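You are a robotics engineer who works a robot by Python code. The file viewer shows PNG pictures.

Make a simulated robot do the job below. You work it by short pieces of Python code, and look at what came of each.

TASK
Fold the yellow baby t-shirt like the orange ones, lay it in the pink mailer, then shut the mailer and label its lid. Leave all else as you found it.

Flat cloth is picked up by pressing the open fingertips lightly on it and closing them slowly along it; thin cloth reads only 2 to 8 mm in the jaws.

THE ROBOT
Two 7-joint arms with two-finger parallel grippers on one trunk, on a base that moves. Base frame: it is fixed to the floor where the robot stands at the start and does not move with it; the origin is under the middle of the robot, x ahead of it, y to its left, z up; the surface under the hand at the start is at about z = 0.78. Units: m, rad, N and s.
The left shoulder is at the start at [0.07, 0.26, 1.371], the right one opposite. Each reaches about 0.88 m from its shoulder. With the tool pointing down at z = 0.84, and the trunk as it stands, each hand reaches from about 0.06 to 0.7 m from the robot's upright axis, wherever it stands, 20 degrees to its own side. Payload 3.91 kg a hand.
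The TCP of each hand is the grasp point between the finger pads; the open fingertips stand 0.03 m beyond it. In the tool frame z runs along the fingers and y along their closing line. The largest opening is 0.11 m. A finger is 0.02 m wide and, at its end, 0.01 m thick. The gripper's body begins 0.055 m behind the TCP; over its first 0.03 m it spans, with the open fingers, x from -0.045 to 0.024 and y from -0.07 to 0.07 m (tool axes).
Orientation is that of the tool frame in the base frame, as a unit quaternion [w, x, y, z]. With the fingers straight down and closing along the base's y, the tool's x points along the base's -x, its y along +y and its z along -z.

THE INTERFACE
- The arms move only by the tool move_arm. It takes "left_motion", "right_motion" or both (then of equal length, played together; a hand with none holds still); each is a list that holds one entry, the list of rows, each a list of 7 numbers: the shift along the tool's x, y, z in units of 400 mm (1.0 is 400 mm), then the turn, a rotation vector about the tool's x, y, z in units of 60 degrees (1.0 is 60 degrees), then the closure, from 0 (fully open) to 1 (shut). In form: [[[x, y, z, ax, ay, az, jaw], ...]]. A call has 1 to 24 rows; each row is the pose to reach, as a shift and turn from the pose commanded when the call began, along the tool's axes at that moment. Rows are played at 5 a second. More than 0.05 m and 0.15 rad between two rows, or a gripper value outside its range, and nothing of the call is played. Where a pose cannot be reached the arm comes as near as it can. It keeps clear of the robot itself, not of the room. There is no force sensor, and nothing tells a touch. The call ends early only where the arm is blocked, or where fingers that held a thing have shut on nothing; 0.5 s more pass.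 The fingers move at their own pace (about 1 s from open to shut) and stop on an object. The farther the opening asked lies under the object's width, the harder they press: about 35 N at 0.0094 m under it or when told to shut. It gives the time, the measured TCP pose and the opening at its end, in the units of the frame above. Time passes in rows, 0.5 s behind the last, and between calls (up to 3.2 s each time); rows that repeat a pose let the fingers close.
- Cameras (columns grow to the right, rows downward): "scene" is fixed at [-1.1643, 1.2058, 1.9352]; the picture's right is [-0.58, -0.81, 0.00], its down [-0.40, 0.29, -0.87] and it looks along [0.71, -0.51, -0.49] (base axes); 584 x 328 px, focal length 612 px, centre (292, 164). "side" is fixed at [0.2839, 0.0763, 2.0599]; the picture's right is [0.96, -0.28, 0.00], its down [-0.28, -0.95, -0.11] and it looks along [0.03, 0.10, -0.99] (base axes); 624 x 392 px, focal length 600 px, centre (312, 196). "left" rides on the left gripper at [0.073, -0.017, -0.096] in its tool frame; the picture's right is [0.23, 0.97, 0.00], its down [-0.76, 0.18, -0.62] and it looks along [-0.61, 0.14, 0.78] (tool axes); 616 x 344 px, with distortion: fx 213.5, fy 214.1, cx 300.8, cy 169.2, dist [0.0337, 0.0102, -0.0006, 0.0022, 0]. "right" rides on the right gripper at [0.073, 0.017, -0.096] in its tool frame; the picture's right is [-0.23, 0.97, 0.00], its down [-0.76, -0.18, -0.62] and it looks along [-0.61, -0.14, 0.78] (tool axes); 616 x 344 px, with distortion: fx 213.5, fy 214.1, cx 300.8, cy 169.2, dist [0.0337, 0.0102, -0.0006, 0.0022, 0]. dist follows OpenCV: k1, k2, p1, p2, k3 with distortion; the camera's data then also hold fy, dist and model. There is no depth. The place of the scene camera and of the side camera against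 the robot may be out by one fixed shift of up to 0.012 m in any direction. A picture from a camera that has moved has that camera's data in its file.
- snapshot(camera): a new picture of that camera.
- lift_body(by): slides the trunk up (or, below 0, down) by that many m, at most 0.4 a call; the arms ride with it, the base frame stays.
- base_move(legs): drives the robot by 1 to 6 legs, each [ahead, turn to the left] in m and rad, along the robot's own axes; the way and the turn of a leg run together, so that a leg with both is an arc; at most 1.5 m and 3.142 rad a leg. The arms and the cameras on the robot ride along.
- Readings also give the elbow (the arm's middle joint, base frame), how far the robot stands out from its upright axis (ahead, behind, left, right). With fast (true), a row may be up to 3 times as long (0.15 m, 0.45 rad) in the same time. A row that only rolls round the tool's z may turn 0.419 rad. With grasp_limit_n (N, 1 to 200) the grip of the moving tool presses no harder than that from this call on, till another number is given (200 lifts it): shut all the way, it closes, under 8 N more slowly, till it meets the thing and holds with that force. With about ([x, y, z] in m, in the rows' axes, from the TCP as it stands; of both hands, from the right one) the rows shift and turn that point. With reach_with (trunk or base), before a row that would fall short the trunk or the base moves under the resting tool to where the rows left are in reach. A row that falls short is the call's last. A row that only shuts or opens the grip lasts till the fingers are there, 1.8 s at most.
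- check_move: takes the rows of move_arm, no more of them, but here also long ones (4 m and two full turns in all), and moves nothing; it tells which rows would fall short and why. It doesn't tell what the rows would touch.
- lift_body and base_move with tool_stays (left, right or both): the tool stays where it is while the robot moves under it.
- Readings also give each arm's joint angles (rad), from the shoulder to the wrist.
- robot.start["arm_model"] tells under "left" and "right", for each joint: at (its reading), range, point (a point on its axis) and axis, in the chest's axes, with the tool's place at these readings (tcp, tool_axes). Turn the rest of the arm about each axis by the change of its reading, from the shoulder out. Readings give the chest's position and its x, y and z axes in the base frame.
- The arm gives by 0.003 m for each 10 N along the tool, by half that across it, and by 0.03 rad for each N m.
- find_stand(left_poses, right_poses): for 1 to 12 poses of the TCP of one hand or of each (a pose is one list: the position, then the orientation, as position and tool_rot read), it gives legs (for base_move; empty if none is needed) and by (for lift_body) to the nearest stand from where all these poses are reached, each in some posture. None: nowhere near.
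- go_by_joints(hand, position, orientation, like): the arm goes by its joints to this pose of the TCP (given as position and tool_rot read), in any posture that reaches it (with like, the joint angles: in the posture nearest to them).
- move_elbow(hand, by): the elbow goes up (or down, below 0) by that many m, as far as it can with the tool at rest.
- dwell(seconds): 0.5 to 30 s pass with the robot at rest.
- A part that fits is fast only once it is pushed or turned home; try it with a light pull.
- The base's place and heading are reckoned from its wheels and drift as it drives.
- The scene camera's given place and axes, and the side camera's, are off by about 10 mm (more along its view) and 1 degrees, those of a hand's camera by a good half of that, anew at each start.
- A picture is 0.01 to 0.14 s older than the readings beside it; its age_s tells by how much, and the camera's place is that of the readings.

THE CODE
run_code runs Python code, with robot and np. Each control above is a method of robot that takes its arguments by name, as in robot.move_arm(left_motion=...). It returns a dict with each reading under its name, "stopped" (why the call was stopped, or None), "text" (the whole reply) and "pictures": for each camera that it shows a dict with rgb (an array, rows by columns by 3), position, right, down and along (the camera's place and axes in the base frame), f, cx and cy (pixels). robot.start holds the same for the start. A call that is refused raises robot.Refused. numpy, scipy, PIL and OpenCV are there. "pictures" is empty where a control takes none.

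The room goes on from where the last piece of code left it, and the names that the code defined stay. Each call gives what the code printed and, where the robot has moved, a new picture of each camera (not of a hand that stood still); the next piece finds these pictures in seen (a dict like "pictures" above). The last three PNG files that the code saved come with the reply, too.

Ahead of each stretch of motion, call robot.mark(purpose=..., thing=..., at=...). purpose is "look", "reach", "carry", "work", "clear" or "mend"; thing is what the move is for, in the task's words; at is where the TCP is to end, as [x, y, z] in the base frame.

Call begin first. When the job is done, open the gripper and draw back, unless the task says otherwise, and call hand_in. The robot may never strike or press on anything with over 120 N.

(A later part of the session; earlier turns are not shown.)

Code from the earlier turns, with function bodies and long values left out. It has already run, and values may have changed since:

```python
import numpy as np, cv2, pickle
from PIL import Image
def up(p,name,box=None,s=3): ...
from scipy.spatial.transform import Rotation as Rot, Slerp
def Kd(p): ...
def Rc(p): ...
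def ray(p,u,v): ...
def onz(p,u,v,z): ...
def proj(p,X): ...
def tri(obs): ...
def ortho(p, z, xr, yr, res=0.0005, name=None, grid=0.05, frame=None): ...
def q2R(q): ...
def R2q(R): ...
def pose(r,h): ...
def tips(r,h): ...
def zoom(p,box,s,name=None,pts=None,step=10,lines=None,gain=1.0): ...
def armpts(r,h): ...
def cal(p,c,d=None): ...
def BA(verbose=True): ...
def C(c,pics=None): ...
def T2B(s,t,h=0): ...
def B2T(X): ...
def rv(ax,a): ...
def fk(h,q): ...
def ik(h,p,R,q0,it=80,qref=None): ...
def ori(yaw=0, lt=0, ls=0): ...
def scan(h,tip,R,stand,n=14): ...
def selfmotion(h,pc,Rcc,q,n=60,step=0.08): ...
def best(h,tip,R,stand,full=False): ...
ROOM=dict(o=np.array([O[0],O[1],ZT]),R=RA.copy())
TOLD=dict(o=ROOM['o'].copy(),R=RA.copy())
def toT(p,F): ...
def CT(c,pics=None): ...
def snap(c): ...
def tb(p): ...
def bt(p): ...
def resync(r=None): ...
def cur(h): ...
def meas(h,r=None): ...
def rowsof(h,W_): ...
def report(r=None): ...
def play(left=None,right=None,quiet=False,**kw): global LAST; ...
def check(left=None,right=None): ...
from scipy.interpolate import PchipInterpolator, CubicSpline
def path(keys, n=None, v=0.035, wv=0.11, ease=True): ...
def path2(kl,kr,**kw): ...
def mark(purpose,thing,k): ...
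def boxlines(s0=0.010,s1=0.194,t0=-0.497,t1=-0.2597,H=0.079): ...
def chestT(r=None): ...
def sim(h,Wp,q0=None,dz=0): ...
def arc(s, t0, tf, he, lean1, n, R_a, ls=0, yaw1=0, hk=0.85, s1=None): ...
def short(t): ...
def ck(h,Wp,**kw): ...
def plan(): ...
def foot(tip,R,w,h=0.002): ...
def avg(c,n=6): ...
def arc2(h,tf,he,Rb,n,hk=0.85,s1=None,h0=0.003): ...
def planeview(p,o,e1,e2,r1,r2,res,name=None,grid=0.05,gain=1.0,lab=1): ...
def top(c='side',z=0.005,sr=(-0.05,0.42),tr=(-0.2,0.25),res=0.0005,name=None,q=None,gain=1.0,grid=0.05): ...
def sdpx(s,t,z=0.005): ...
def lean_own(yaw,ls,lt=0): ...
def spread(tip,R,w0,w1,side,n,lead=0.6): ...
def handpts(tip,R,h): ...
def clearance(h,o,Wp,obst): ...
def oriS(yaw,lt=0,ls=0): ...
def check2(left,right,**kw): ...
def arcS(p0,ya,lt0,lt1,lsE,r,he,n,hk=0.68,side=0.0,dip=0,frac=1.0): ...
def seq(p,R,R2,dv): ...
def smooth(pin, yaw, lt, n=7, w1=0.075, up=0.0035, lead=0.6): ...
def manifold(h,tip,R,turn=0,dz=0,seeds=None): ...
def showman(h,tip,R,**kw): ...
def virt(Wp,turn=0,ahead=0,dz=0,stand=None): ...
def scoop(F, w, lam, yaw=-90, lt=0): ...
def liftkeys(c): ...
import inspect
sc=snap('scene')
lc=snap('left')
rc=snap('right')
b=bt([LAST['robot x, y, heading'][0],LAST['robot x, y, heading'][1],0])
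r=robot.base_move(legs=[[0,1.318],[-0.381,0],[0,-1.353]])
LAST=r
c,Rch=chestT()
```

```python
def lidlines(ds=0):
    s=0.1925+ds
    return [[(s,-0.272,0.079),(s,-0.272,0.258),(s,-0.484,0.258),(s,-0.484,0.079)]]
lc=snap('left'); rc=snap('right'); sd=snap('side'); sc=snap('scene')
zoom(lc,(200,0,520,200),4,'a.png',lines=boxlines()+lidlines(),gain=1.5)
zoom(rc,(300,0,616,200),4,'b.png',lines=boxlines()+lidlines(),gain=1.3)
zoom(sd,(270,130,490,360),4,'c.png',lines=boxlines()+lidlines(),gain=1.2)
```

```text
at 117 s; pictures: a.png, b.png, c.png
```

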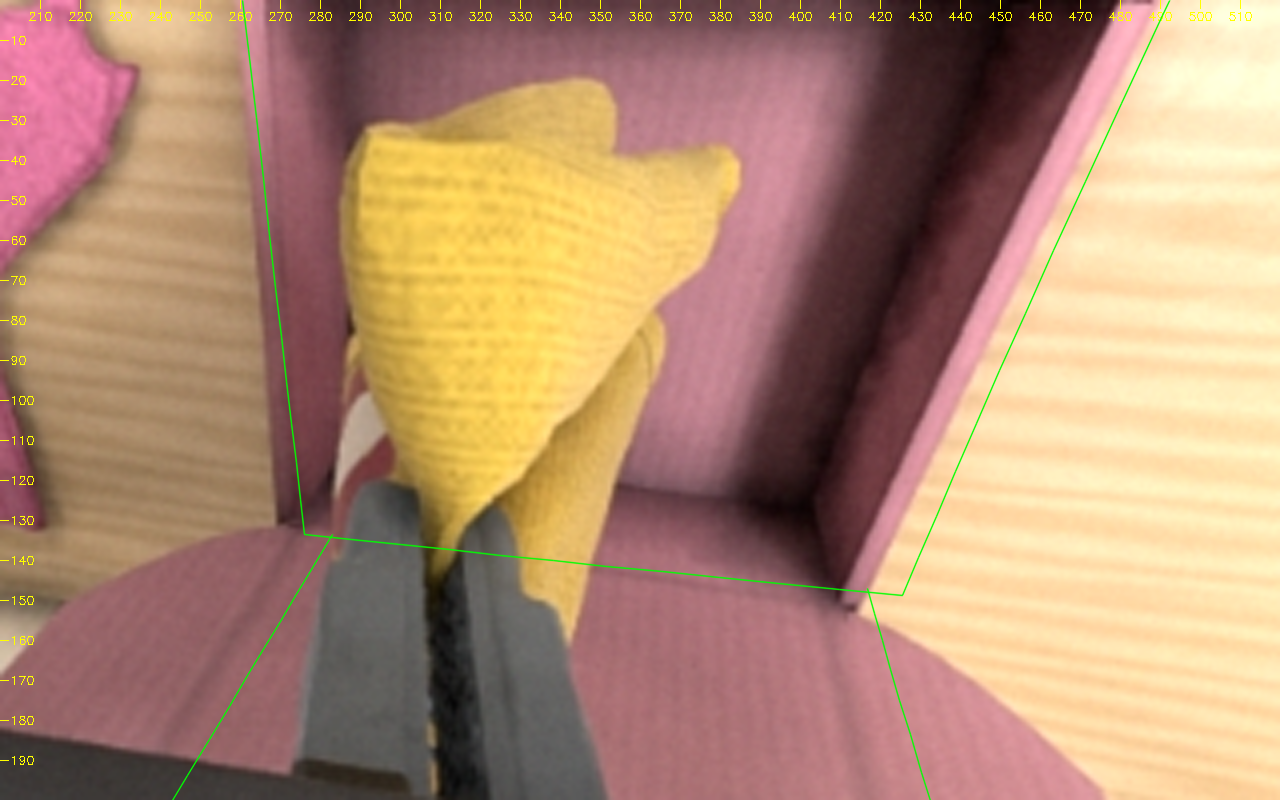

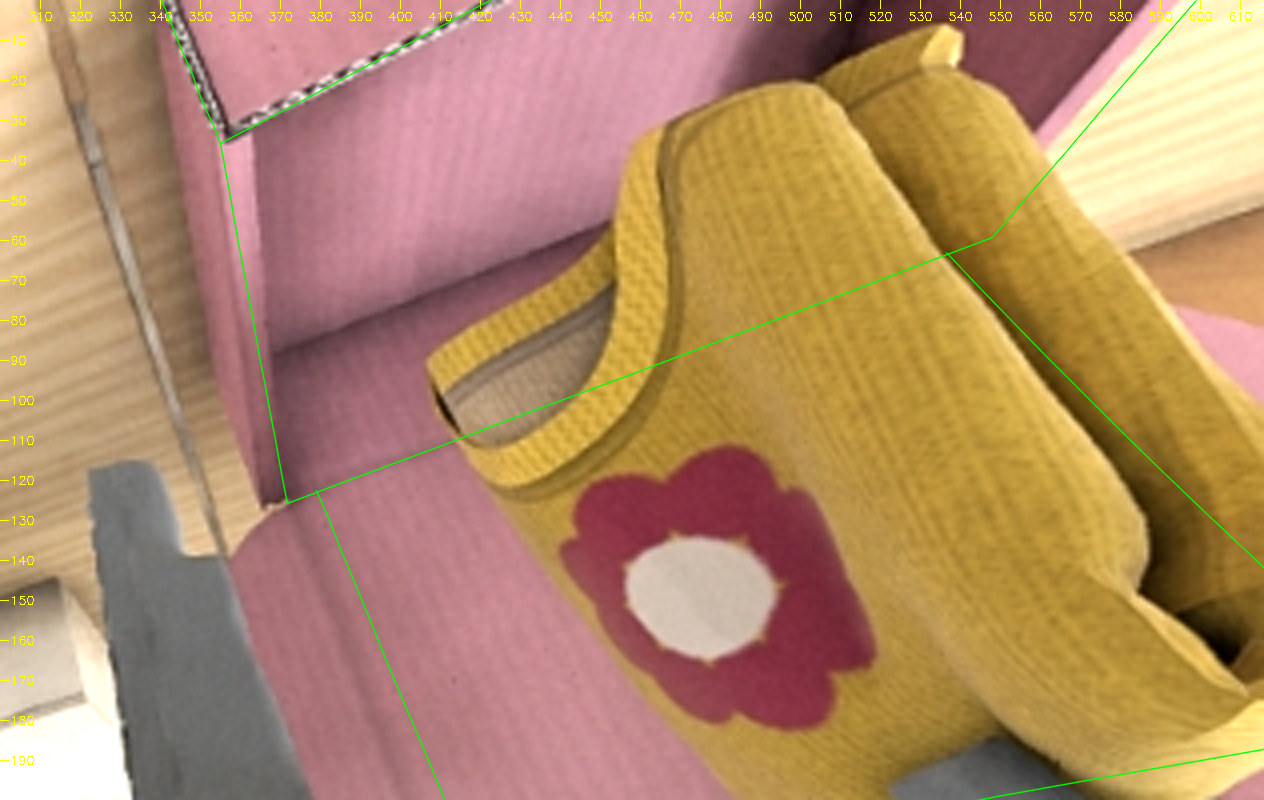

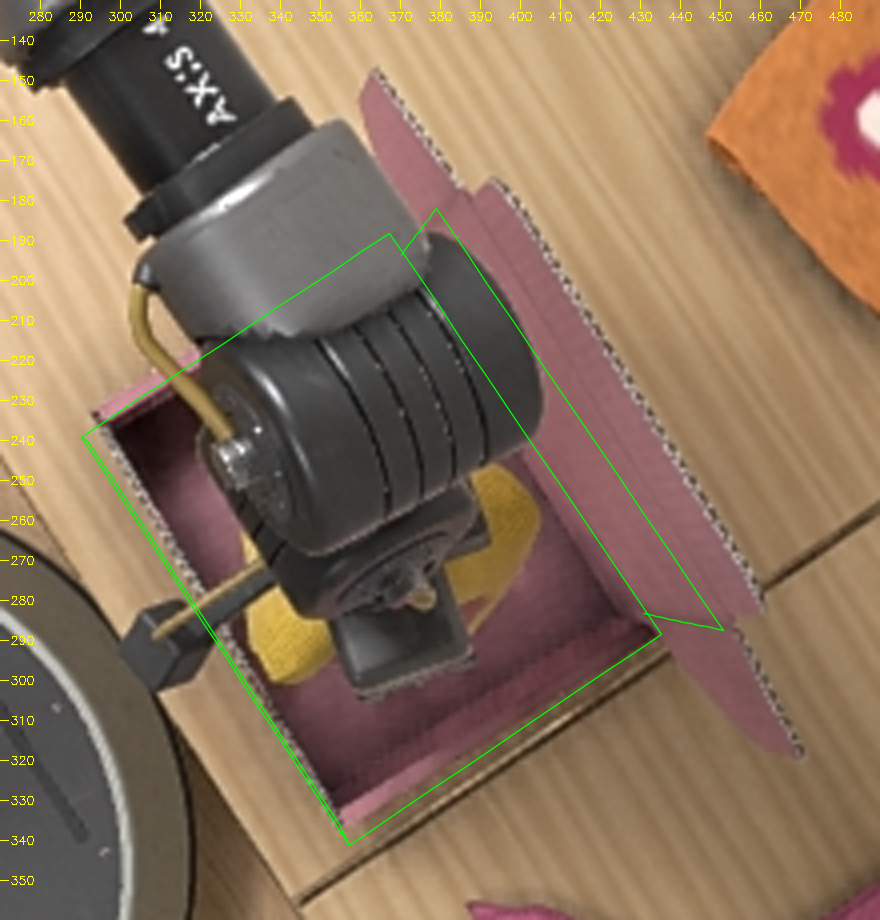

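```python
sd=avg('side',6); sc=avg('scene',6)
print(TOLD,ROOM)
zoom(sd,(280,135,490,350),5,'a.png',gain=1.2)
zoom(sc,(245,85,365,220),8,'b.png',lines=boxlines()+lidlines(),gain=1.3)
zoom(sc,(245,85,365,220),8,'c.png',gain=1.3)
```

```text
{'o': array([0.15943503, 0.39951919, 0.77952918]), 'R': array([[ 0.95782499, -0.28735219,  0.        ],
       [ 0.28735219,  0.95782499,  0.        ],
       [ 0.        ,  0.        ,  1.        ]])} {'o': array([0.15943503, 0.39951919, 0.77952918]), 'R': array([[ 0.95782499, -0.28735219,  0.        ],
       [ 0.28735219,  0.95782499,  0.        ],
       [ 0.        ,  0.        ,  1.        ]])}
at 117 s; pictures: a.png, b.png, c.png
```

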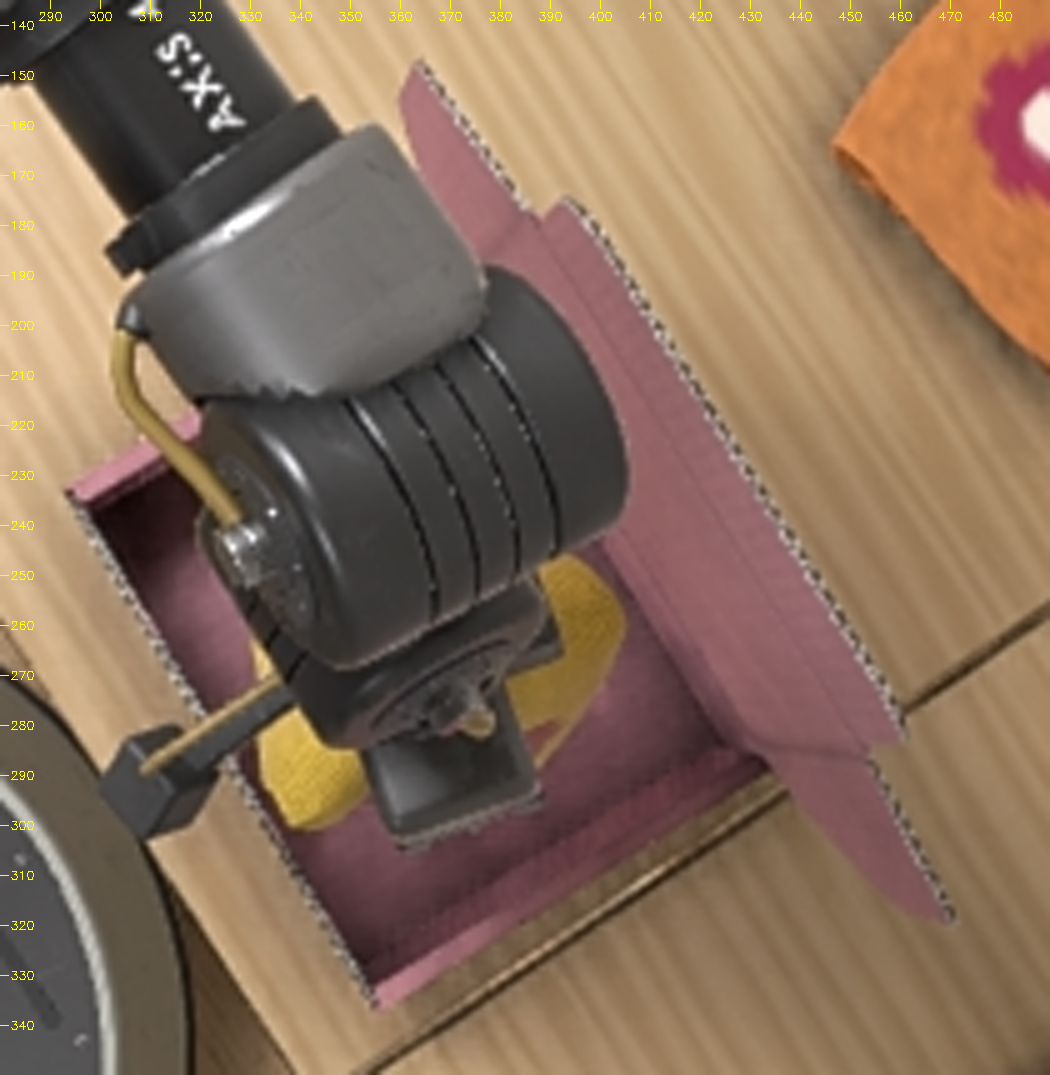

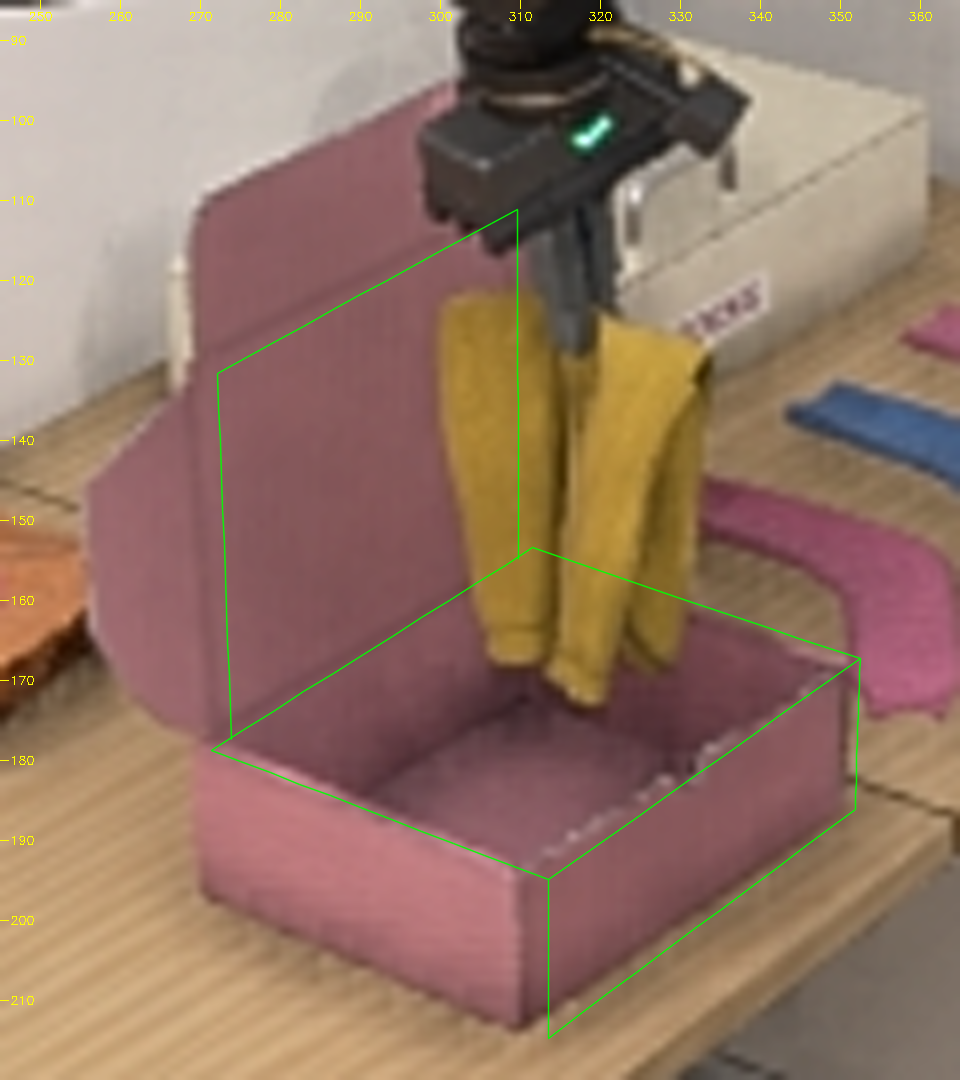

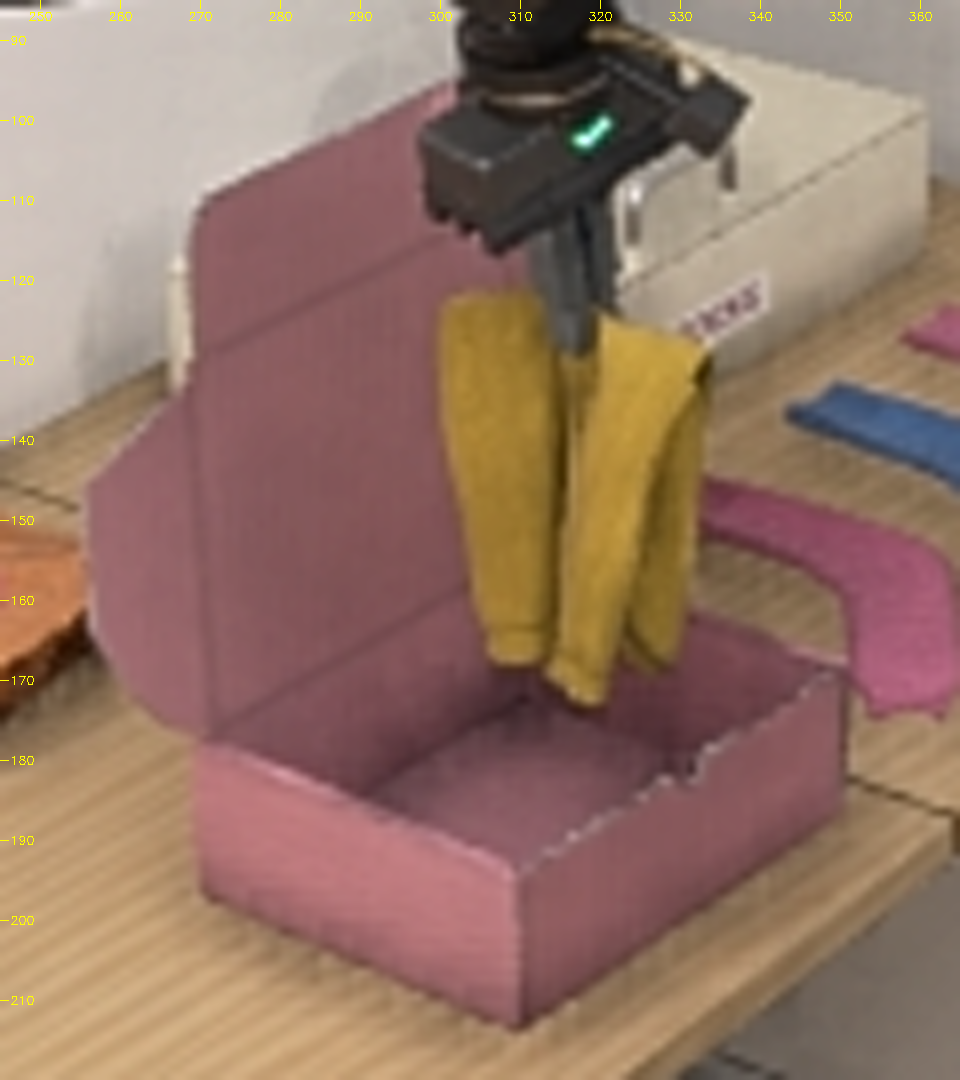

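```python
from scipy.optimize import least_squares
S0,S1,T0,T1,HH=0.010,0.194,-0.497,-0.2597,0.079
CB=np.array([0.102,-0.378,0])
def mv(x,P):
    Rz=Rot.from_rotvec([0,0,x[2]]).as_matrix(); return (np.array(P,float)-CB)@Rz.T+CB+[x[0],x[1],0]
def fitbox(pts,lns=()):
    def res(x):
        o=[]
        for cam,P,uv in pts: o+=list(proj(cam,mv(x,[P]))[0]-uv)
        for cam,A,B,uv in lns:
            L=proj(cam,mv(x,np.linspace(A,B,400))); d=np.linalg.norm(L-uv,axis=1); i=min(max(d.argmin(),1),398)
            tt=L[i+1]-L[i-1]; tt/=np.linalg.norm(tt); e=np.array(uv)-L[i]; o.append(tt[0]*e[1]-tt[1]*e[0])
        return np.array(o)
    s=least_squares(res,[0,0,0],x_scale=[0.001,0.001,0.01]); print('ds %.4f dt %.4f yaw %.2f'%(s.x[0],s.x[1],np.degrees(s.x[2])),s.fun.round(1)); return s.x
FL,FR,BL,BR=(S0,T1,HH),(S0,T0,HH),(S1,T1,HH),(S1,T0,HH)
xr=fitbox([(sd,FL,(293,233)),(sd,FR,(355.3,337)),(sd,BR,(434.5,289)),(sc,FL,(310,194.3)),(sc,(S0,T1,0),(310.3,213.8)),(sc,BL,(269.7,178)),(sc,(S1,T1,0),(270,197)),(sc,FR,(351,167.5)),(sc,(S0,T0,0),(350.5,187))])
xh=fitbox([(lc,BR,(269,130.5)),(lc,BL,(415.5,151.8)),(rc,FR,(356.2,35.2)),(rc,BR,(365.8,126.8))],[(lc,FL,BL,(487.5,1)),(lc,FR,BR,(260.7,0)),(rc,FR,FL,(422.5,0))])
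```

```text
ds 0.0053 dt 0.0034 yaw -2.47 [-0.4  0.2 -0.2  0.9  0.9 -0.4 -0.3  0.6 -0.5  0.8 -0.5 -0.2  0.  -0.1
  0.2  0.6  0.2 -0.1]
ds 0.0031 dt -0.0059 yaw -2.88 [ 1.1  0.9  0.1  1.1 -2.6 -1.2 -0.1  0.2  2.1 -1.3 -0.3]
at 117 s; pictures: none, as the robot has not moved
```

```python
ROOM0={k:v.copy() for k,v in ROOM.items()}; TOLD0={k:v.copy() for k,v in TOLD.items()}
def anchor(F,x):
    Rz=Rot.from_rotvec([0,0,x[2]]).as_matrix(); o=mv(x,[0,0,0])
    return {'o':F['o']+F['R']@o,'R':F['R']@Rz}
print(ROOM is TOLD)
ROOM=anchor(ROOM0,xr); TOLD=anchor(TOLD0,xh)
report(); c,Rch=chestT(); print(c, np.degrees(np.arctan2(Rch[1,0],Rch[0,0])))
sd=avg('side',4); sc=avg('scene',4); lc=snap('left'); rc=snap('right')
top(q=sd,z=0.272,sr=(-0.02,0.22),tr=(-0.52,-0.25),res=0.0003,name='a.png',grid=0.02)
tip,R,w=meas('right')
planeview(rc,tip+0.01*R[:,0],R[:,1],R[:,2],(-0.07,0.07),(-0.1,0.02),0.00015,'b.png',grid=0.01,gain=1.5)
zoom(lc,(200,0,520,200),4,'c.png',lines=boxlines()+lidlines(),gain=1.5)
```

```text
False
left tip [ 0.0797 -0.3968  0.2584] err [0. 0. 0.] rot 0.0 w 0.0048 elbow [ 0.08 -0.09  0.56] q [ 1.36  0.16 -1.65  1.84 -1.27 -0.27  2.93]
right tip [-0.0495 -0.5616  0.2146] err [0. 0. 0.] rot 0.0 w 0.0312 elbow [-0.21 -0.86  0.33] q [ 0.12  0.62 -1.09  2.51 -0.29 -1.83  1.67]
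t 114.3 chest h 0.646 stopped None
[-0.34890492 -0.40169702  0.64587082] 2.4511283230841983
at 117 s; pictures: a.png, b.png, c.png
```

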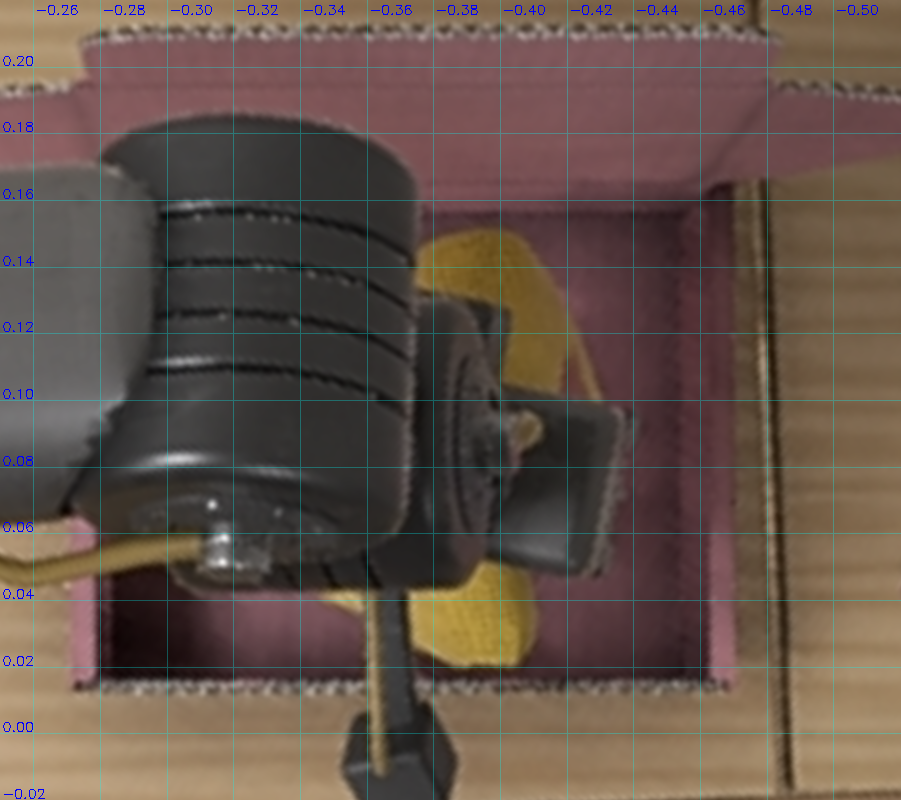

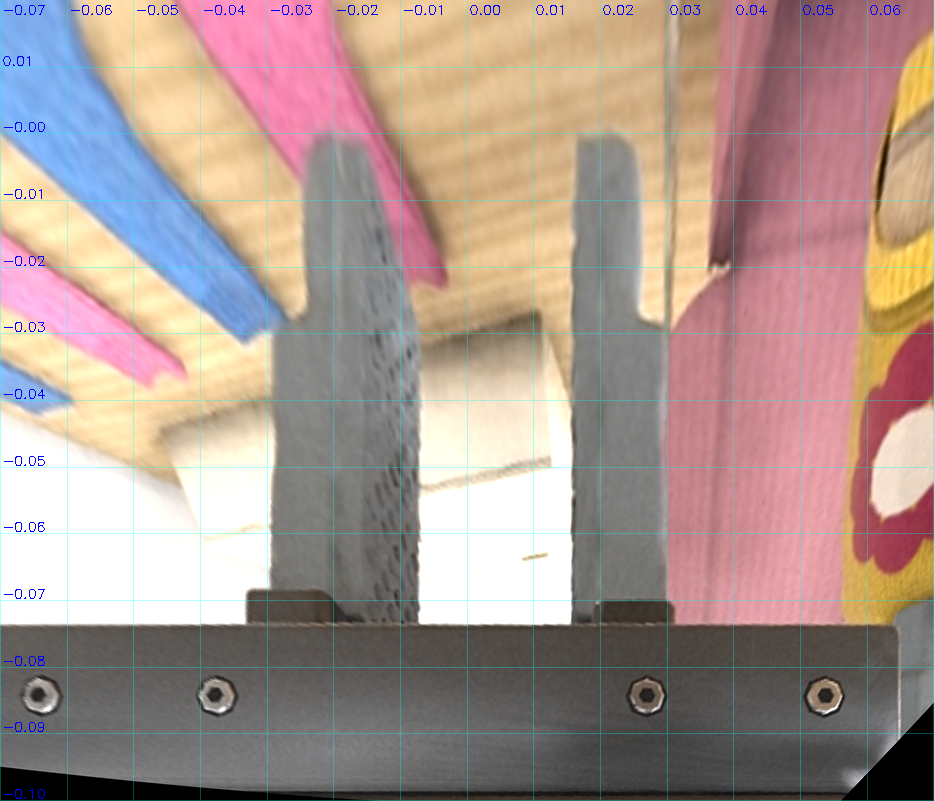

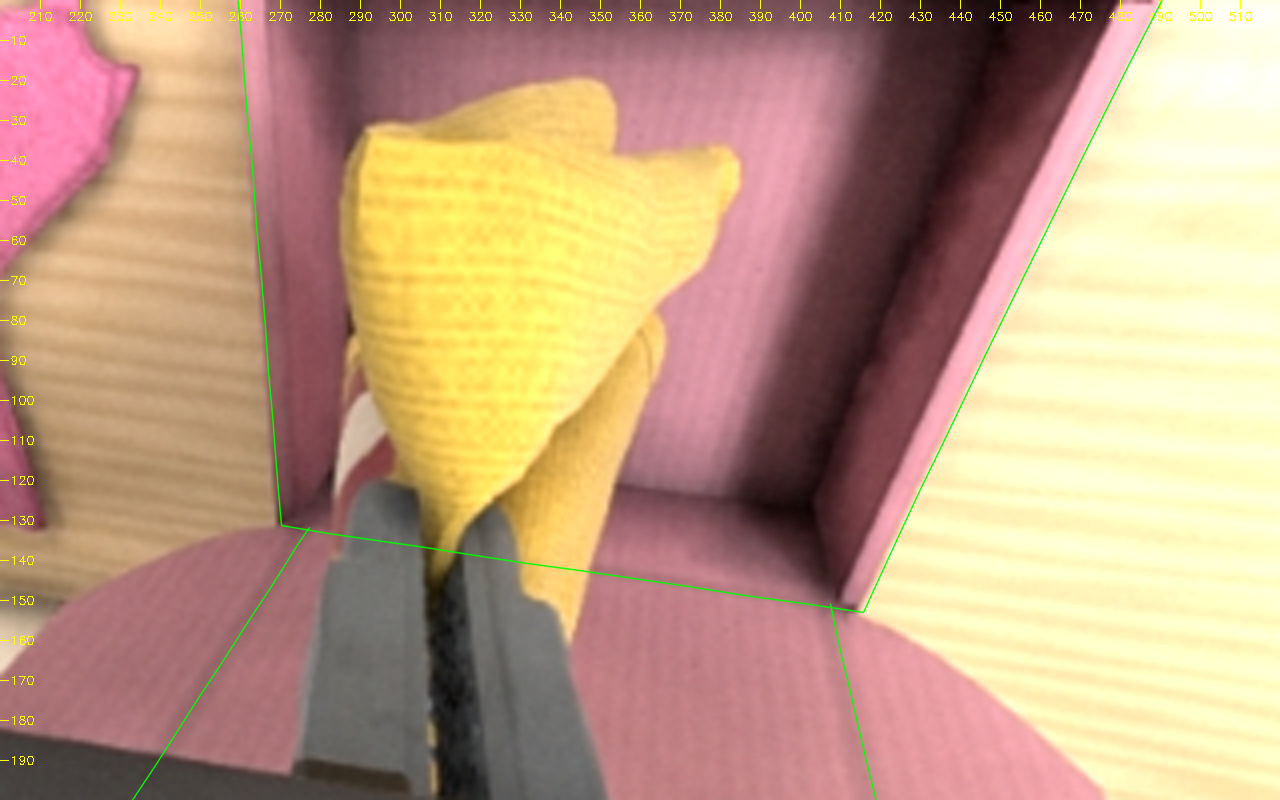

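```python
zoom(rc,(380,0,616,220),5,'a.png',gain=1.2)
zoom(sd,(320,230,420,320),10,'b.png',gain=1.2)
print('far shoulder',tri([(rc,408,92),(sd,388,287)]))
print('near shoulder',tri([(rc,465,32),(sc,328,168.5)]))
print('near hem',tri([(rc,537,8),(sc,318.5,173),(lc,383,39)]))
print('far hem',tri([(sc,309,168),(lc,364,85)]))
print('near shoulder corner',tri([(rc,502,21),(lc,348,20)]))
```

```text
far shoulder (array([ 0.11389991, -0.44263173,  0.09745507]), [array([-1.8,  1.3]), array([-1.1, -0.8])])
near shoulder (array([ 0.0408875 , -0.40048988,  0.10739153]), [array([0.1, 1.2]), array([0.2, 0.3])])
near hem (array([ 0.04331011, -0.349417  ,  0.11188483]), [array([-0.5,  0.3]), array([0.1, 0. ]), array([0.3, 0. ])])
far hem (array([ 0.09153662, -0.35788374,  0.11090303]), [array([0.3, 0.1]), array([0.3, 0.9])])
near shoulder corner (array([ 0.02682036, -0.38667619,  0.12472375]), [array([-1.4,  1.3]), array([ 0.9, -0.9])])
at 117 s; pictures: a.png, b.png
```

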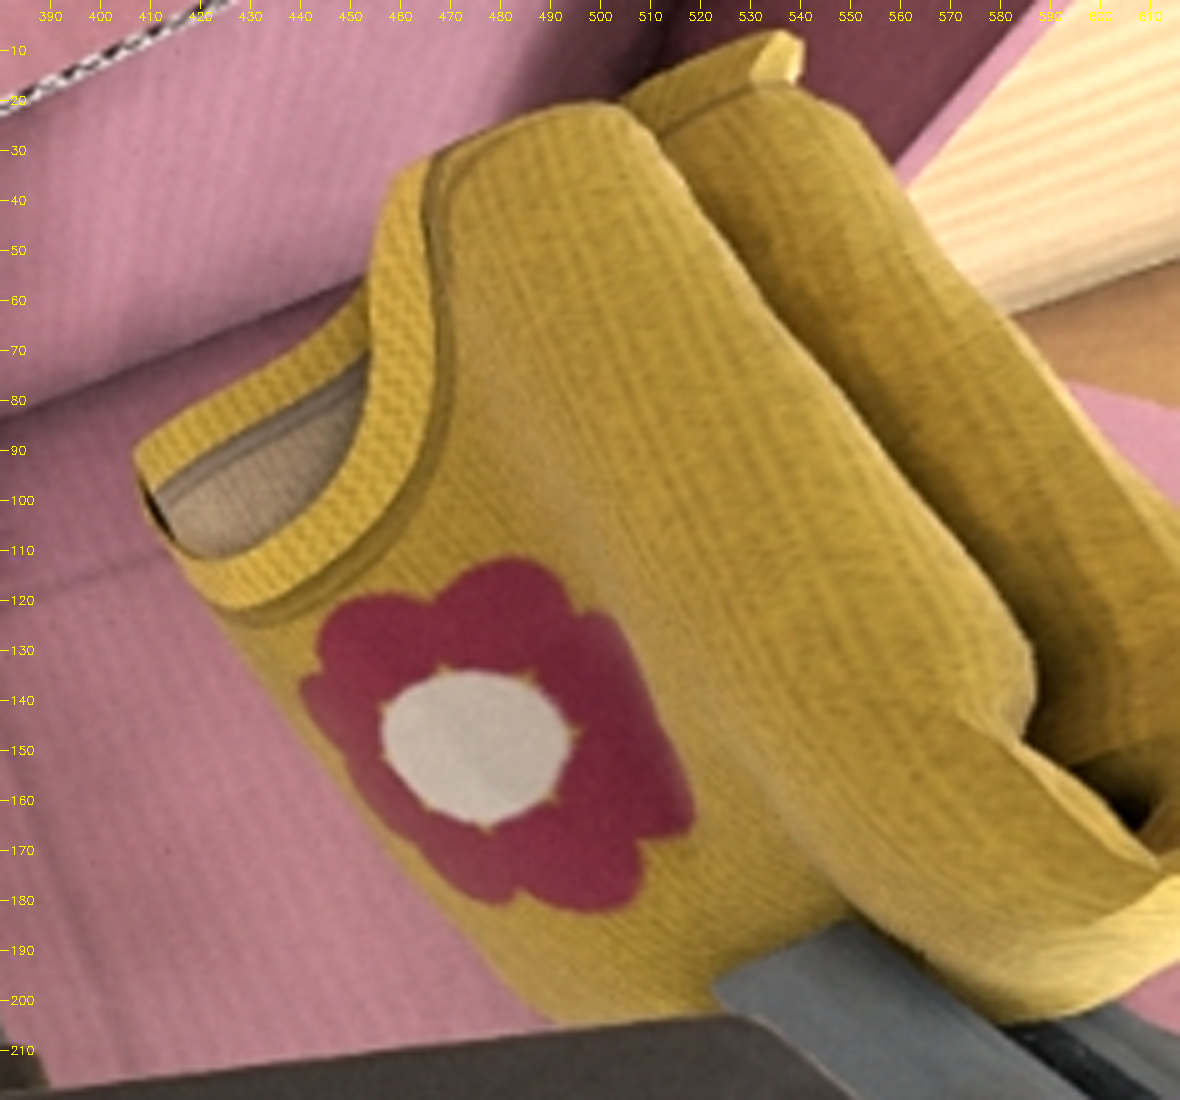

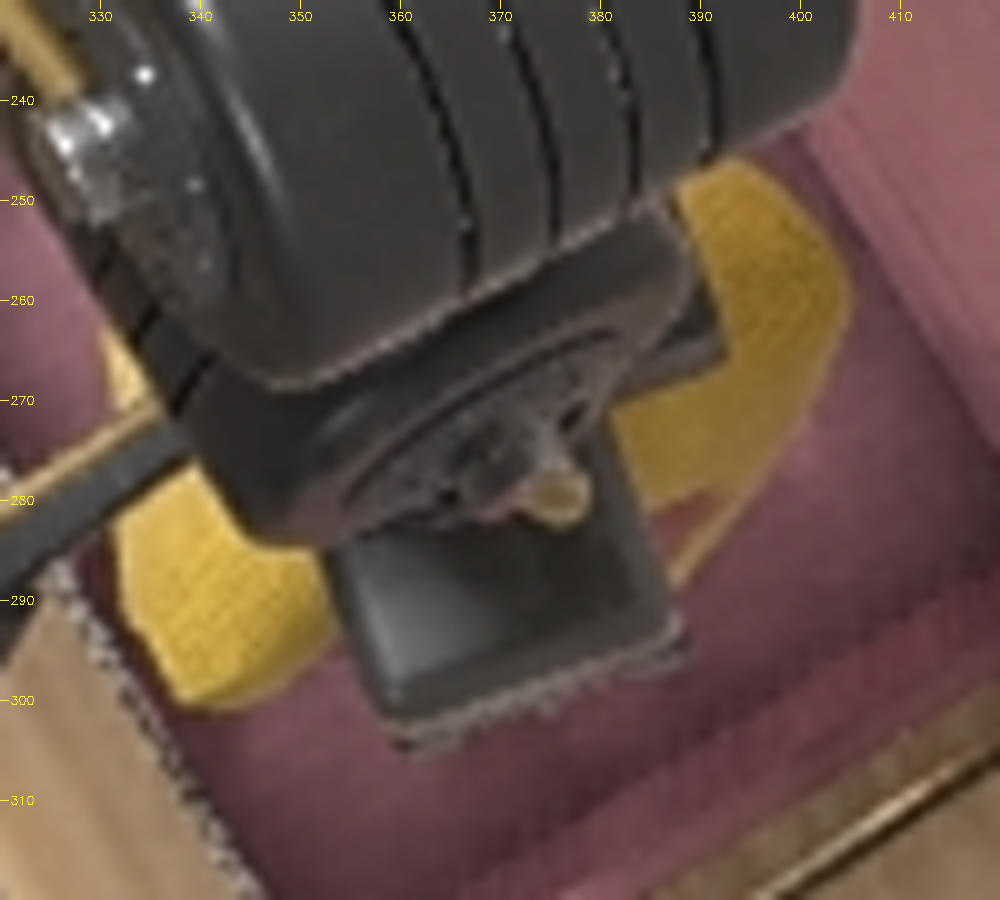

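```python
import time
NX,NY=15,18; WX,LY=0.145,0.17; dx=WX/(NX-1); dy=LY/(NY-1)
X0=np.stack(np.meshgrid(np.linspace(-WX/2,WX/2,NX),np.linspace(0,LY,NY),indexing='ij'),-1)
def cloth(x,v,keys,T,cb=0.014,G=0.5,E=120.,mu=0.5,wall=True,damp=3.0,rec=None):
    # keys: list of (time, tip(s,t,h), lean deg); unit areal mass. row j=2 is at the fingertips
    dt=3e-4; B=9.81*cb**3; tk=np.array([k[0] for k in keys]); Pk=np.array([list(k[1])+[k[2]] for k in keys]); f=PchipInterpolator(tk,Pk)
    n=int(T/dt); PP=f(np.minimum(np.arange(n)*dt,tk[-1])); out=[]
    Bs=np.ones((NX-2,NY,1)); Bs[:,:2]=12; Bl=np.ones((NX,NY-2,1)); Bl[[0,-1]]=4
    gi=slice(NX//2-1,NX//2+2)
    for k in range(n):
        F=np.zeros_like(x); F[...,2]=-9.81
        a=x[1:]-x[:-1]; la=np.sqrt((a*a).sum(-1,keepdims=True)); fa=E*(la/dx-1)/dx*a/la; F[:-1]+=fa; F[1:]-=fa
        b=x[:,1:]-x[:,:-1]; lb=np.sqrt((b*b).sum(-1,keepdims=True)); fb=E*(lb/dy-1)/dy*b/lb; F[:,:-1]+=fb; F[:,1:]-=fb
        d0=np.hypot(dx,dy)
        c=x[1:,1:]-x[:-1,:-1]; lc_=np.sqrt((c*c).sum(-1,keepdims=True)); fc=2*G*(lc_-d0)/(dx*dy)*c/lc_/2; F[:-1,:-1]+=fc; F[1:,1:]-=fc
        c=x[1:,:-1]-x[:-1,1:]; lc_=np.sqrt((c*c).sum(-1,keepdims=True)); fc=2*G*(lc_-d0)/(dx*dy)*c/lc_/2; F[:-1,1:]+=fc; F[1:,:-1]-=fc
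        m=B*Bs*(a[1:]-a[:-1])/dx**4; F[:-2]-=m; F[1:-1]+=2*m; F[2:]-=m
        m=B*Bl*(b[:,1:]-b[:,:-1])/dy**4; F[:,:-2]-=m; F[:,1:-1]+=2*m; F[:,2:]-=m
        v=(v+F*dt)*(1-damp*dt); xn=x+v*dt
        pen=np.maximum(0.004-xn[...,2],0); N=np.zeros_like(x); N[...,2]=1
        if wall:
            q=np.stack([np.zeros((NX,NY)),xn[...,1]+0.4925,np.maximum(xn[...,2]-0.073,0)],-1); lq=np.linalg.norm(q,axis=-1)+1e-9; p2=np.maximum(0.009-lq,0)
            u=p2>pen; N[u]=(q/lq[...,None])[u]; pen=np.maximum(pen,p2)
        xn+=pen[...,None]*N; dd=xn-x; dtg=dd-(dd*N).sum(-1,keepdims=True)*N; l=np.linalg.norm(dtg,axis=-1)+1e-12
        xn-=dtg*np.minimum(1,mu*pen/l)[...,None]
        p=PP[k]; ax=np.array([0,np.sin(np.radians(p[3])),np.cos(np.radians(p[3]))])
        for j in range(3): xn[gi,j]=p[:3]+ax*(2-j)*dy+np.array([[-dx,0,0],[0,0,0],[dx,0,0]])
        v=(xn-x)/dt; x=xn
        if rec and k%int(rec/dt)==0: out.append(x.copy())
    return x,v,out
def flat(t0):
    x=np.zeros((NX,NY,3)); x[...,0]=0.1+X0[...,0]; x[...,1]=t0-(X0[...,1]-2*dy); x[...,2]=0.004; return x
def bott(x): return 'corners %.3f apart, depth %.3f, top width %.3f'%(np.linalg.norm(x[0,-1]-x[-1,-1]),(x[0,-1,1]+x[-1,-1,1])/2-x[NX//2,-1,1],np.linalg.norm(x[0,0]-x[-1,0]))
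H={}
t0=time.time()
for cb,G in[(0.014,0.5),(0.014,3),(0.02,1),(0.02,10)]:
    x,v,_=cloth(flat(-0.3),np.zeros((NX,NY,3)),[(0,(0.1,-0.3,0.004),90),(0.6,(0.1,-0.33,0.07),40),(1.6,(0.1,-0.397,0.258),14),(1.7,(0.1,-0.397,0.258),14)],2.6,cb=cb,G=G,wall=False,damp=6)
    H[cb,G]=x; print(cb,G,bott(x),time.time()-t0)
```

```text
0.014 0.5 corners 0.052 apart, depth 0.047, top width 0.106 1.3242645263671875
0.014 3 corners 0.056 apart, depth 0.057, top width 0.131 2.6503889560699463
0.02 1 corners 0.096 apart, depth 0.044, top width 0.135 3.968093156814575
0.02 10 corners 0.111 apart, depth 0.042, top width 0.143 5.281728744506836
at 117 s; pictures: none, as the robot has not moved
```

```python
import matplotlib
```

```text
Traceback (most recent call last):
  File "code84", line 1, in <module>
    import matplotlib
ModuleNotFoundError: No module named 'matplotlib'
at 117 s; pictures: none, as the robot has not moved
```

```python
def drawc(x,label):
    im=np.full((330,300,3),255,np.uint8)
    P=lambda p:(int((-0.26-p[1])*900)+5,int((0.2-p[0])*900)+15)
    Q=lambda p:(int((-0.26-p[1])*900)+5,int(325-p[2]*700))
    cv2.rectangle(im,P((0.013,-0.268)),P((0.191,-0.488)),(255,120,160),1); cv2.line(im,Q((0,-0.4925,0)),Q((0,-0.4925,0.079)),(255,120,160),4)
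    for i in range(NX): 
        cv2.polylines(im,[np.array([P(p) for p in x[i]])],False,(200,0,0) if i in(0,NX-1) else (120,120,0),2 if i in(0,NX-1) else 1)
    for j in range(NY): cv2.polylines(im,[np.array([P(p) for p in x[:,j]])],False,(120,120,0),1)
    for i,cl in((0,(200,0,0)),(NX//2,(0,0,200))): cv2.polylines(im,[np.array([Q(p) for p in x[i]])],False,cl,1)
    cv2.putText(im,label,(2,12),0,0.4,(0,0,0),1); return im
def timed(keys,vel=0.12):
    t=0; o=[(0,)+tuple(keys[0])]
    for a,b in zip(keys[:-1],keys[1:]):
        t+=max(np.linalg.norm(np.subtract(a[0],b[0]))/vel,abs(a[1]-b[1])/35,0.1); o.append((t,)+tuple(b))
    return o
st=((0.1,-0.397,0.258),14)
plans={'direct':[st,((0.1,-0.44,0.2),16),((0.1,-0.45,0.165),18),((0.1,-0.42,0.135),18),((0.1,-0.38,0.095),17),((0.1,-0.34,0.055),16),((0.1,-0.308,0.02),14)],
 'wall':[st,((0.1,-0.50,0.25),28),((0.1,-0.555,0.215),35),((0.1,-0.55,0.178),35),((0.1,-0.4925,0.165),35),((0.1,-0.45,0.153),35),((0.1,-0.42,0.125),32),((0.1,-0.39,0.10),28),((0.1,-0.36,0.075),22),((0.1,-0.33,0.045),17),((0.1,-0.308,0.02),14)]}
def trial(plans,pars,name,vel=0.12):
    rows=[]
    for nm,k in plans.items():
        row=[]
        for cb,G,mu in pars:
            if (cb,G) not in H: H[cb,G]=cloth(flat(-0.3),np.zeros((NX,NY,3)),[(0,(0.1,-0.3,0.004),90),(0.6,(0.1,-0.33,0.07),40),(1.6,(0.1,-0.397,0.258),14),(1.7,(0.1,-0.397,0.258),14)],2.6,cb=cb,G=G,wall=False,damp=6)[0]
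            kk=timed(k,vel); x,v,_=cloth(H[cb,G].copy(),np.zeros((NX,NY,3)),kk,kk[-1][0]+0.4,cb=cb,G=G,mu=mu)
            row.append(drawc(x,'%s cb%.3f G%g mu%.1f w%.3f'%(nm,cb,G,mu,np.linalg.norm(x[0,-1]-x[-1,-1]))))
        rows.append(np.hstack(row))
    Image.fromarray(np.vstack(rows)).save(name)
pars=[(0.015,3,0.4),(0.015,3,0.8),(0.013,6,0.6),(0.016,1,0.6)]
trial(plans,pars,'a.png')
for k in H: print(k,bott(H[k]))
```

```text
(0.014, 0.5) corners 0.052 apart, depth 0.047, top width 0.106
(0.014, 3) corners 0.056 apart, depth 0.057, top width 0.131
(0.02, 1) corners 0.096 apart, depth 0.044, top width 0.135
(0.02, 10) corners 0.111 apart, depth 0.042, top width 0.143
(0.015, 3) corners 0.064 apart, depth 0.056, top width 0.134
(0.013, 6) corners 0.051 apart, depth 0.058, top width 0.131
(0.016, 1) corners 0.067 apart, depth 0.051, top width 0.126
at 117 s; pictures: a.png
```

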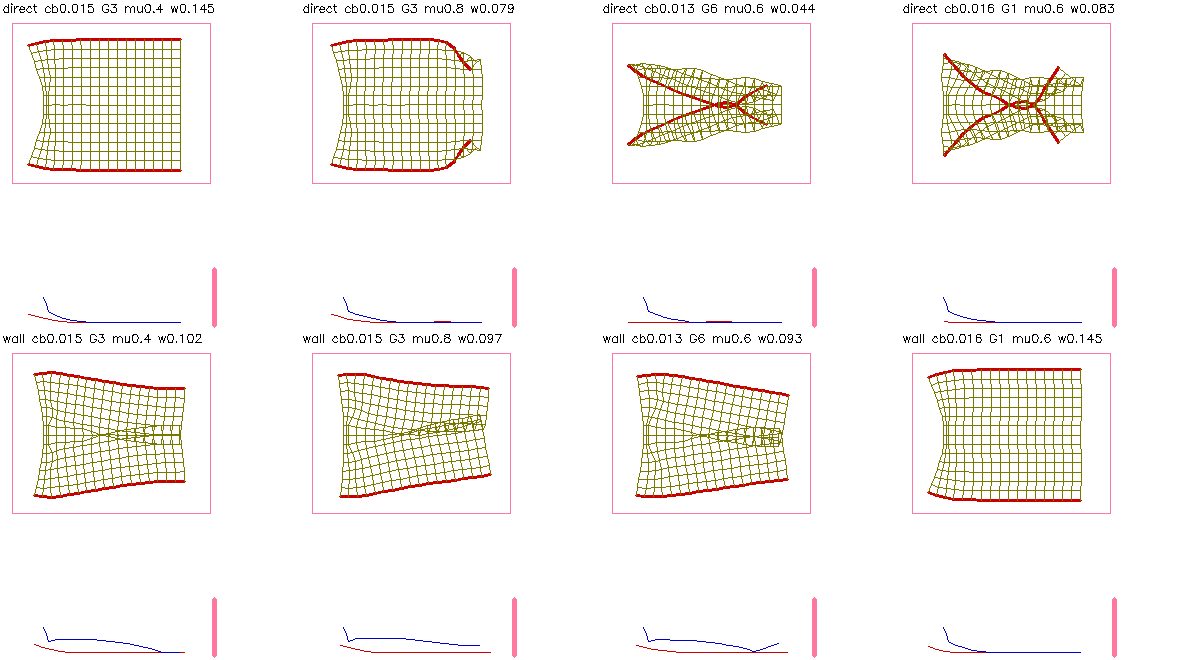

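```python
for ln in(-15,-35,-60):
    for cb,G in[(0.015,3),(0.013,6),(0.016,1)]:
        x,v,_=cloth(H[cb,G].copy(),np.zeros((NX,NY,3)),[(0,)+st,(1.5,st[0],ln),(1.6,st[0],ln)],2.5,cb=cb,G=G,wall=False)
        print(ln,cb,G,bott(x))
def wallplan(ln,r=0.0):
    return [st,((0.1,-0.50,0.25),ln),((0.1,-0.555,0.215),ln),((0.1,-0.55,0.178-r),ln),((0.1,-0.4925,0.165-r),ln),((0.1,-0.45,0.153-r),ln),((0.1,-0.42,0.125-r),ln),((0.1,-0.39,0.10-r/2),ln),((0.1,-0.36,0.075),min(ln,22)),((0.1,-0.33,0.045),min(ln,17)),((0.1,-0.308,0.02),14)]
plans2={'wall20':wallplan(20),'wall20low':wallplan(20,0.035),'wall35low':wallplan(35,0.035)}
trial(plans2,pars,'a.png')
trial({'directfast':plans['direct'],'wall20fast':wallplan(20)},pars,'b.png',vel=0.3)
```

```text
-15 0.015 3 corners 0.083 apart, depth 0.053, top width 0.105
-15 0.013 6 corners 0.078 apart, depth 0.056, top width 0.077
-15 0.016 1 corners 0.079 apart, depth 0.050, top width 0.112
-35 0.015 3 corners 0.078 apart, depth 0.054, top width 0.095
-35 0.013 6 corners 0.069 apart, depth 0.057, top width 0.068
-35 0.016 1 corners 0.076 apart, depth 0.050, top width 0.106
-60 0.015 3 corners 0.060 apart, depth 0.056, top width 0.098
-60 0.013 6 corners 0.048 apart, depth 0.059, top width 0.071
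-60 0.016 1 corners 0.064 apart, depth 0.051, top width 0.113
at 117 s; pictures: a.png, b.png
```

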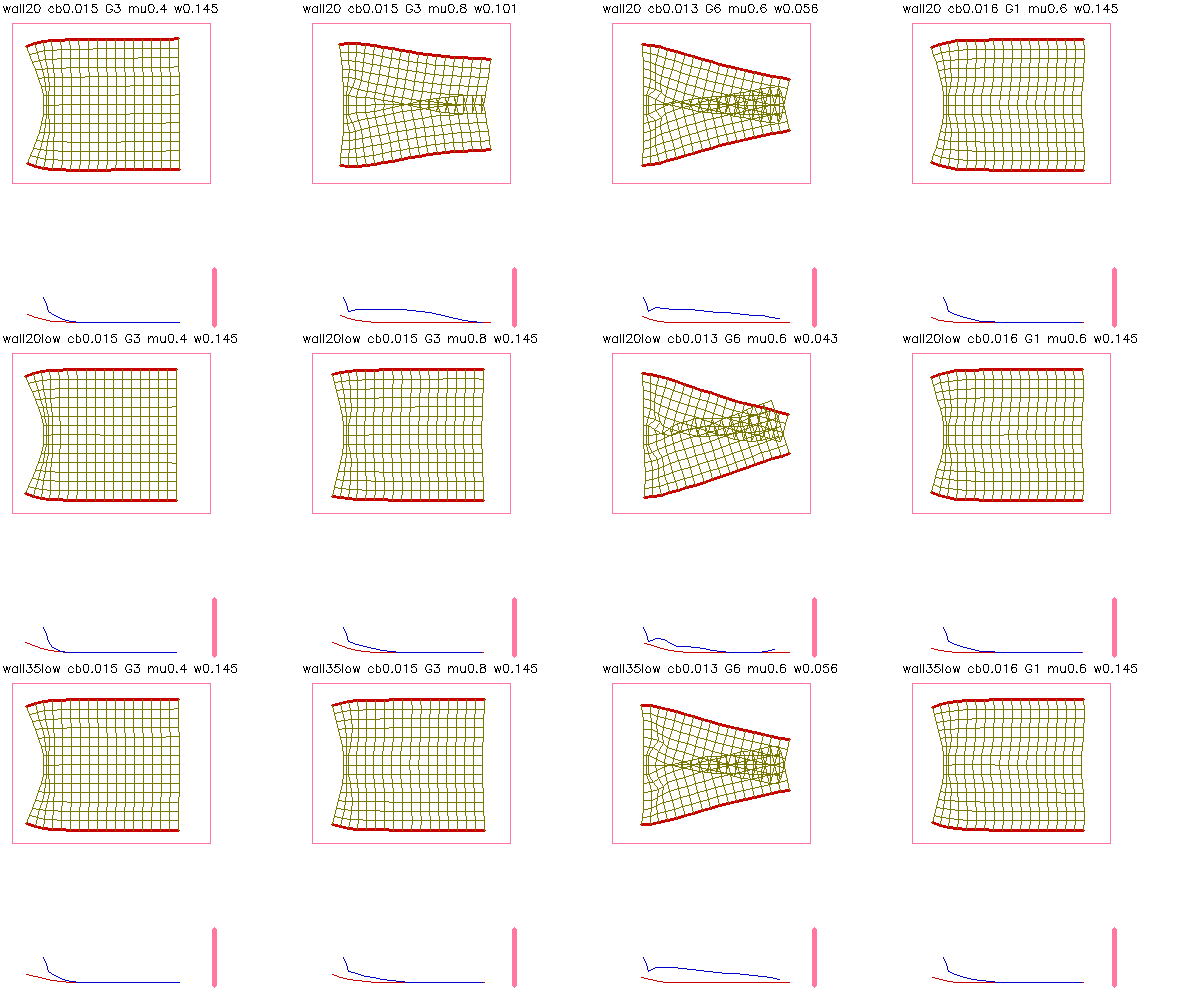

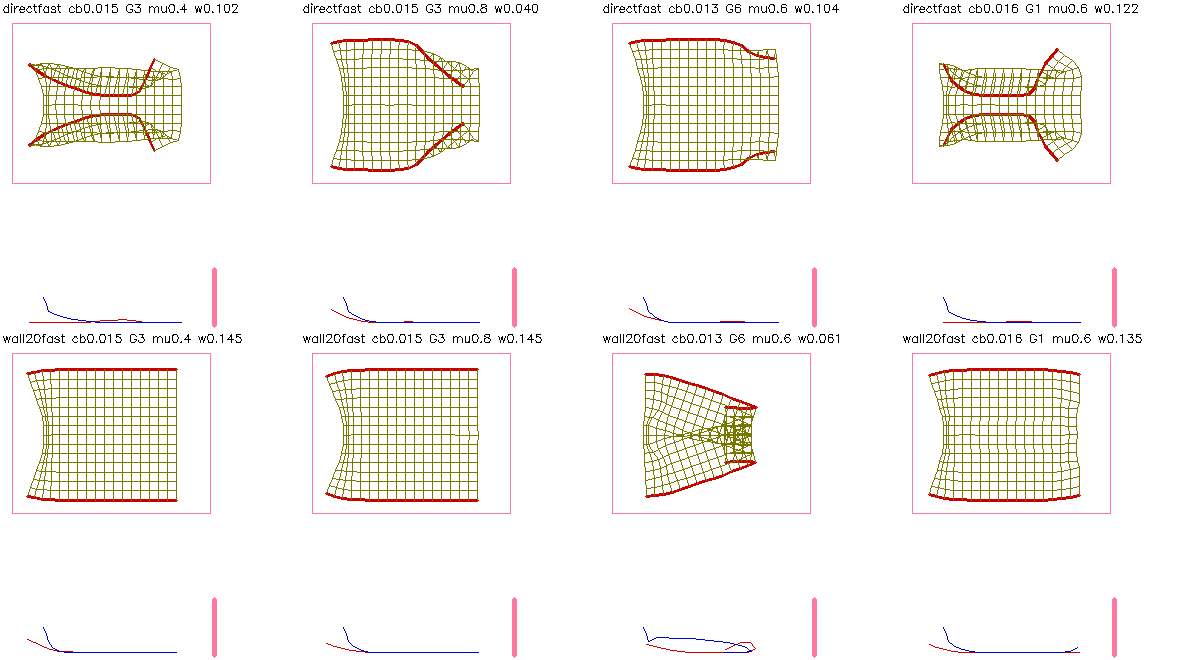

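```python
top(q=sd,z=0.003,sr=(-0.05,0.32),tr=(-0.66,-0.22),res=0.0005,name='c.png',grid=0.02)
def wp(ln,hs):
    ts=[-0.548,-0.52,-0.4925,-0.46,-0.42,-0.39,-0.36,-0.33]
    return [st,((0.1,-0.49,0.25),(ln+14)/2+4),((0.1,-0.548,0.215),ln)]+[((0.1,t,h),min(ln,l)) for t,h,l in zip(ts,hs,[40,40,40,40,35,30,24,18])]+[((0.1,-0.308,0.02),14)]
plans3={'A':wp(30,[0.175,0.145,0.122,0.105,0.09,0.08,0.065,0.042]),'B':wp(30,[0.175,0.14,0.11,0.095,0.075,0.06,0.045,0.03]),'C':wp(30,[0.175,0.15,0.13,0.10,0.06,0.04,0.03,0.024])}
pars2=[(0.015,3,0.8),(0.013,6,0.4),(0.013,6,0.7),(0.014,3,0.6)]
trial(plans3,pars2,'a.png',vel=0.15)
for ln in(25,30,35,40):
    k=[cur('left')]+[((0.1,p[1],p[2]),ori(-10,l,-2),0) for p,l in wp(ln,[0.175,0.14,0.11,0.095,0.075,0.06,0.045,0.03])[1:]]
    W=path(k,n=24); print(ln,ck('left',W))
```

```text
25 OK
30 OK
35 OK
40 OK
at 117 s; pictures: scene, side, c.png, a.png
```

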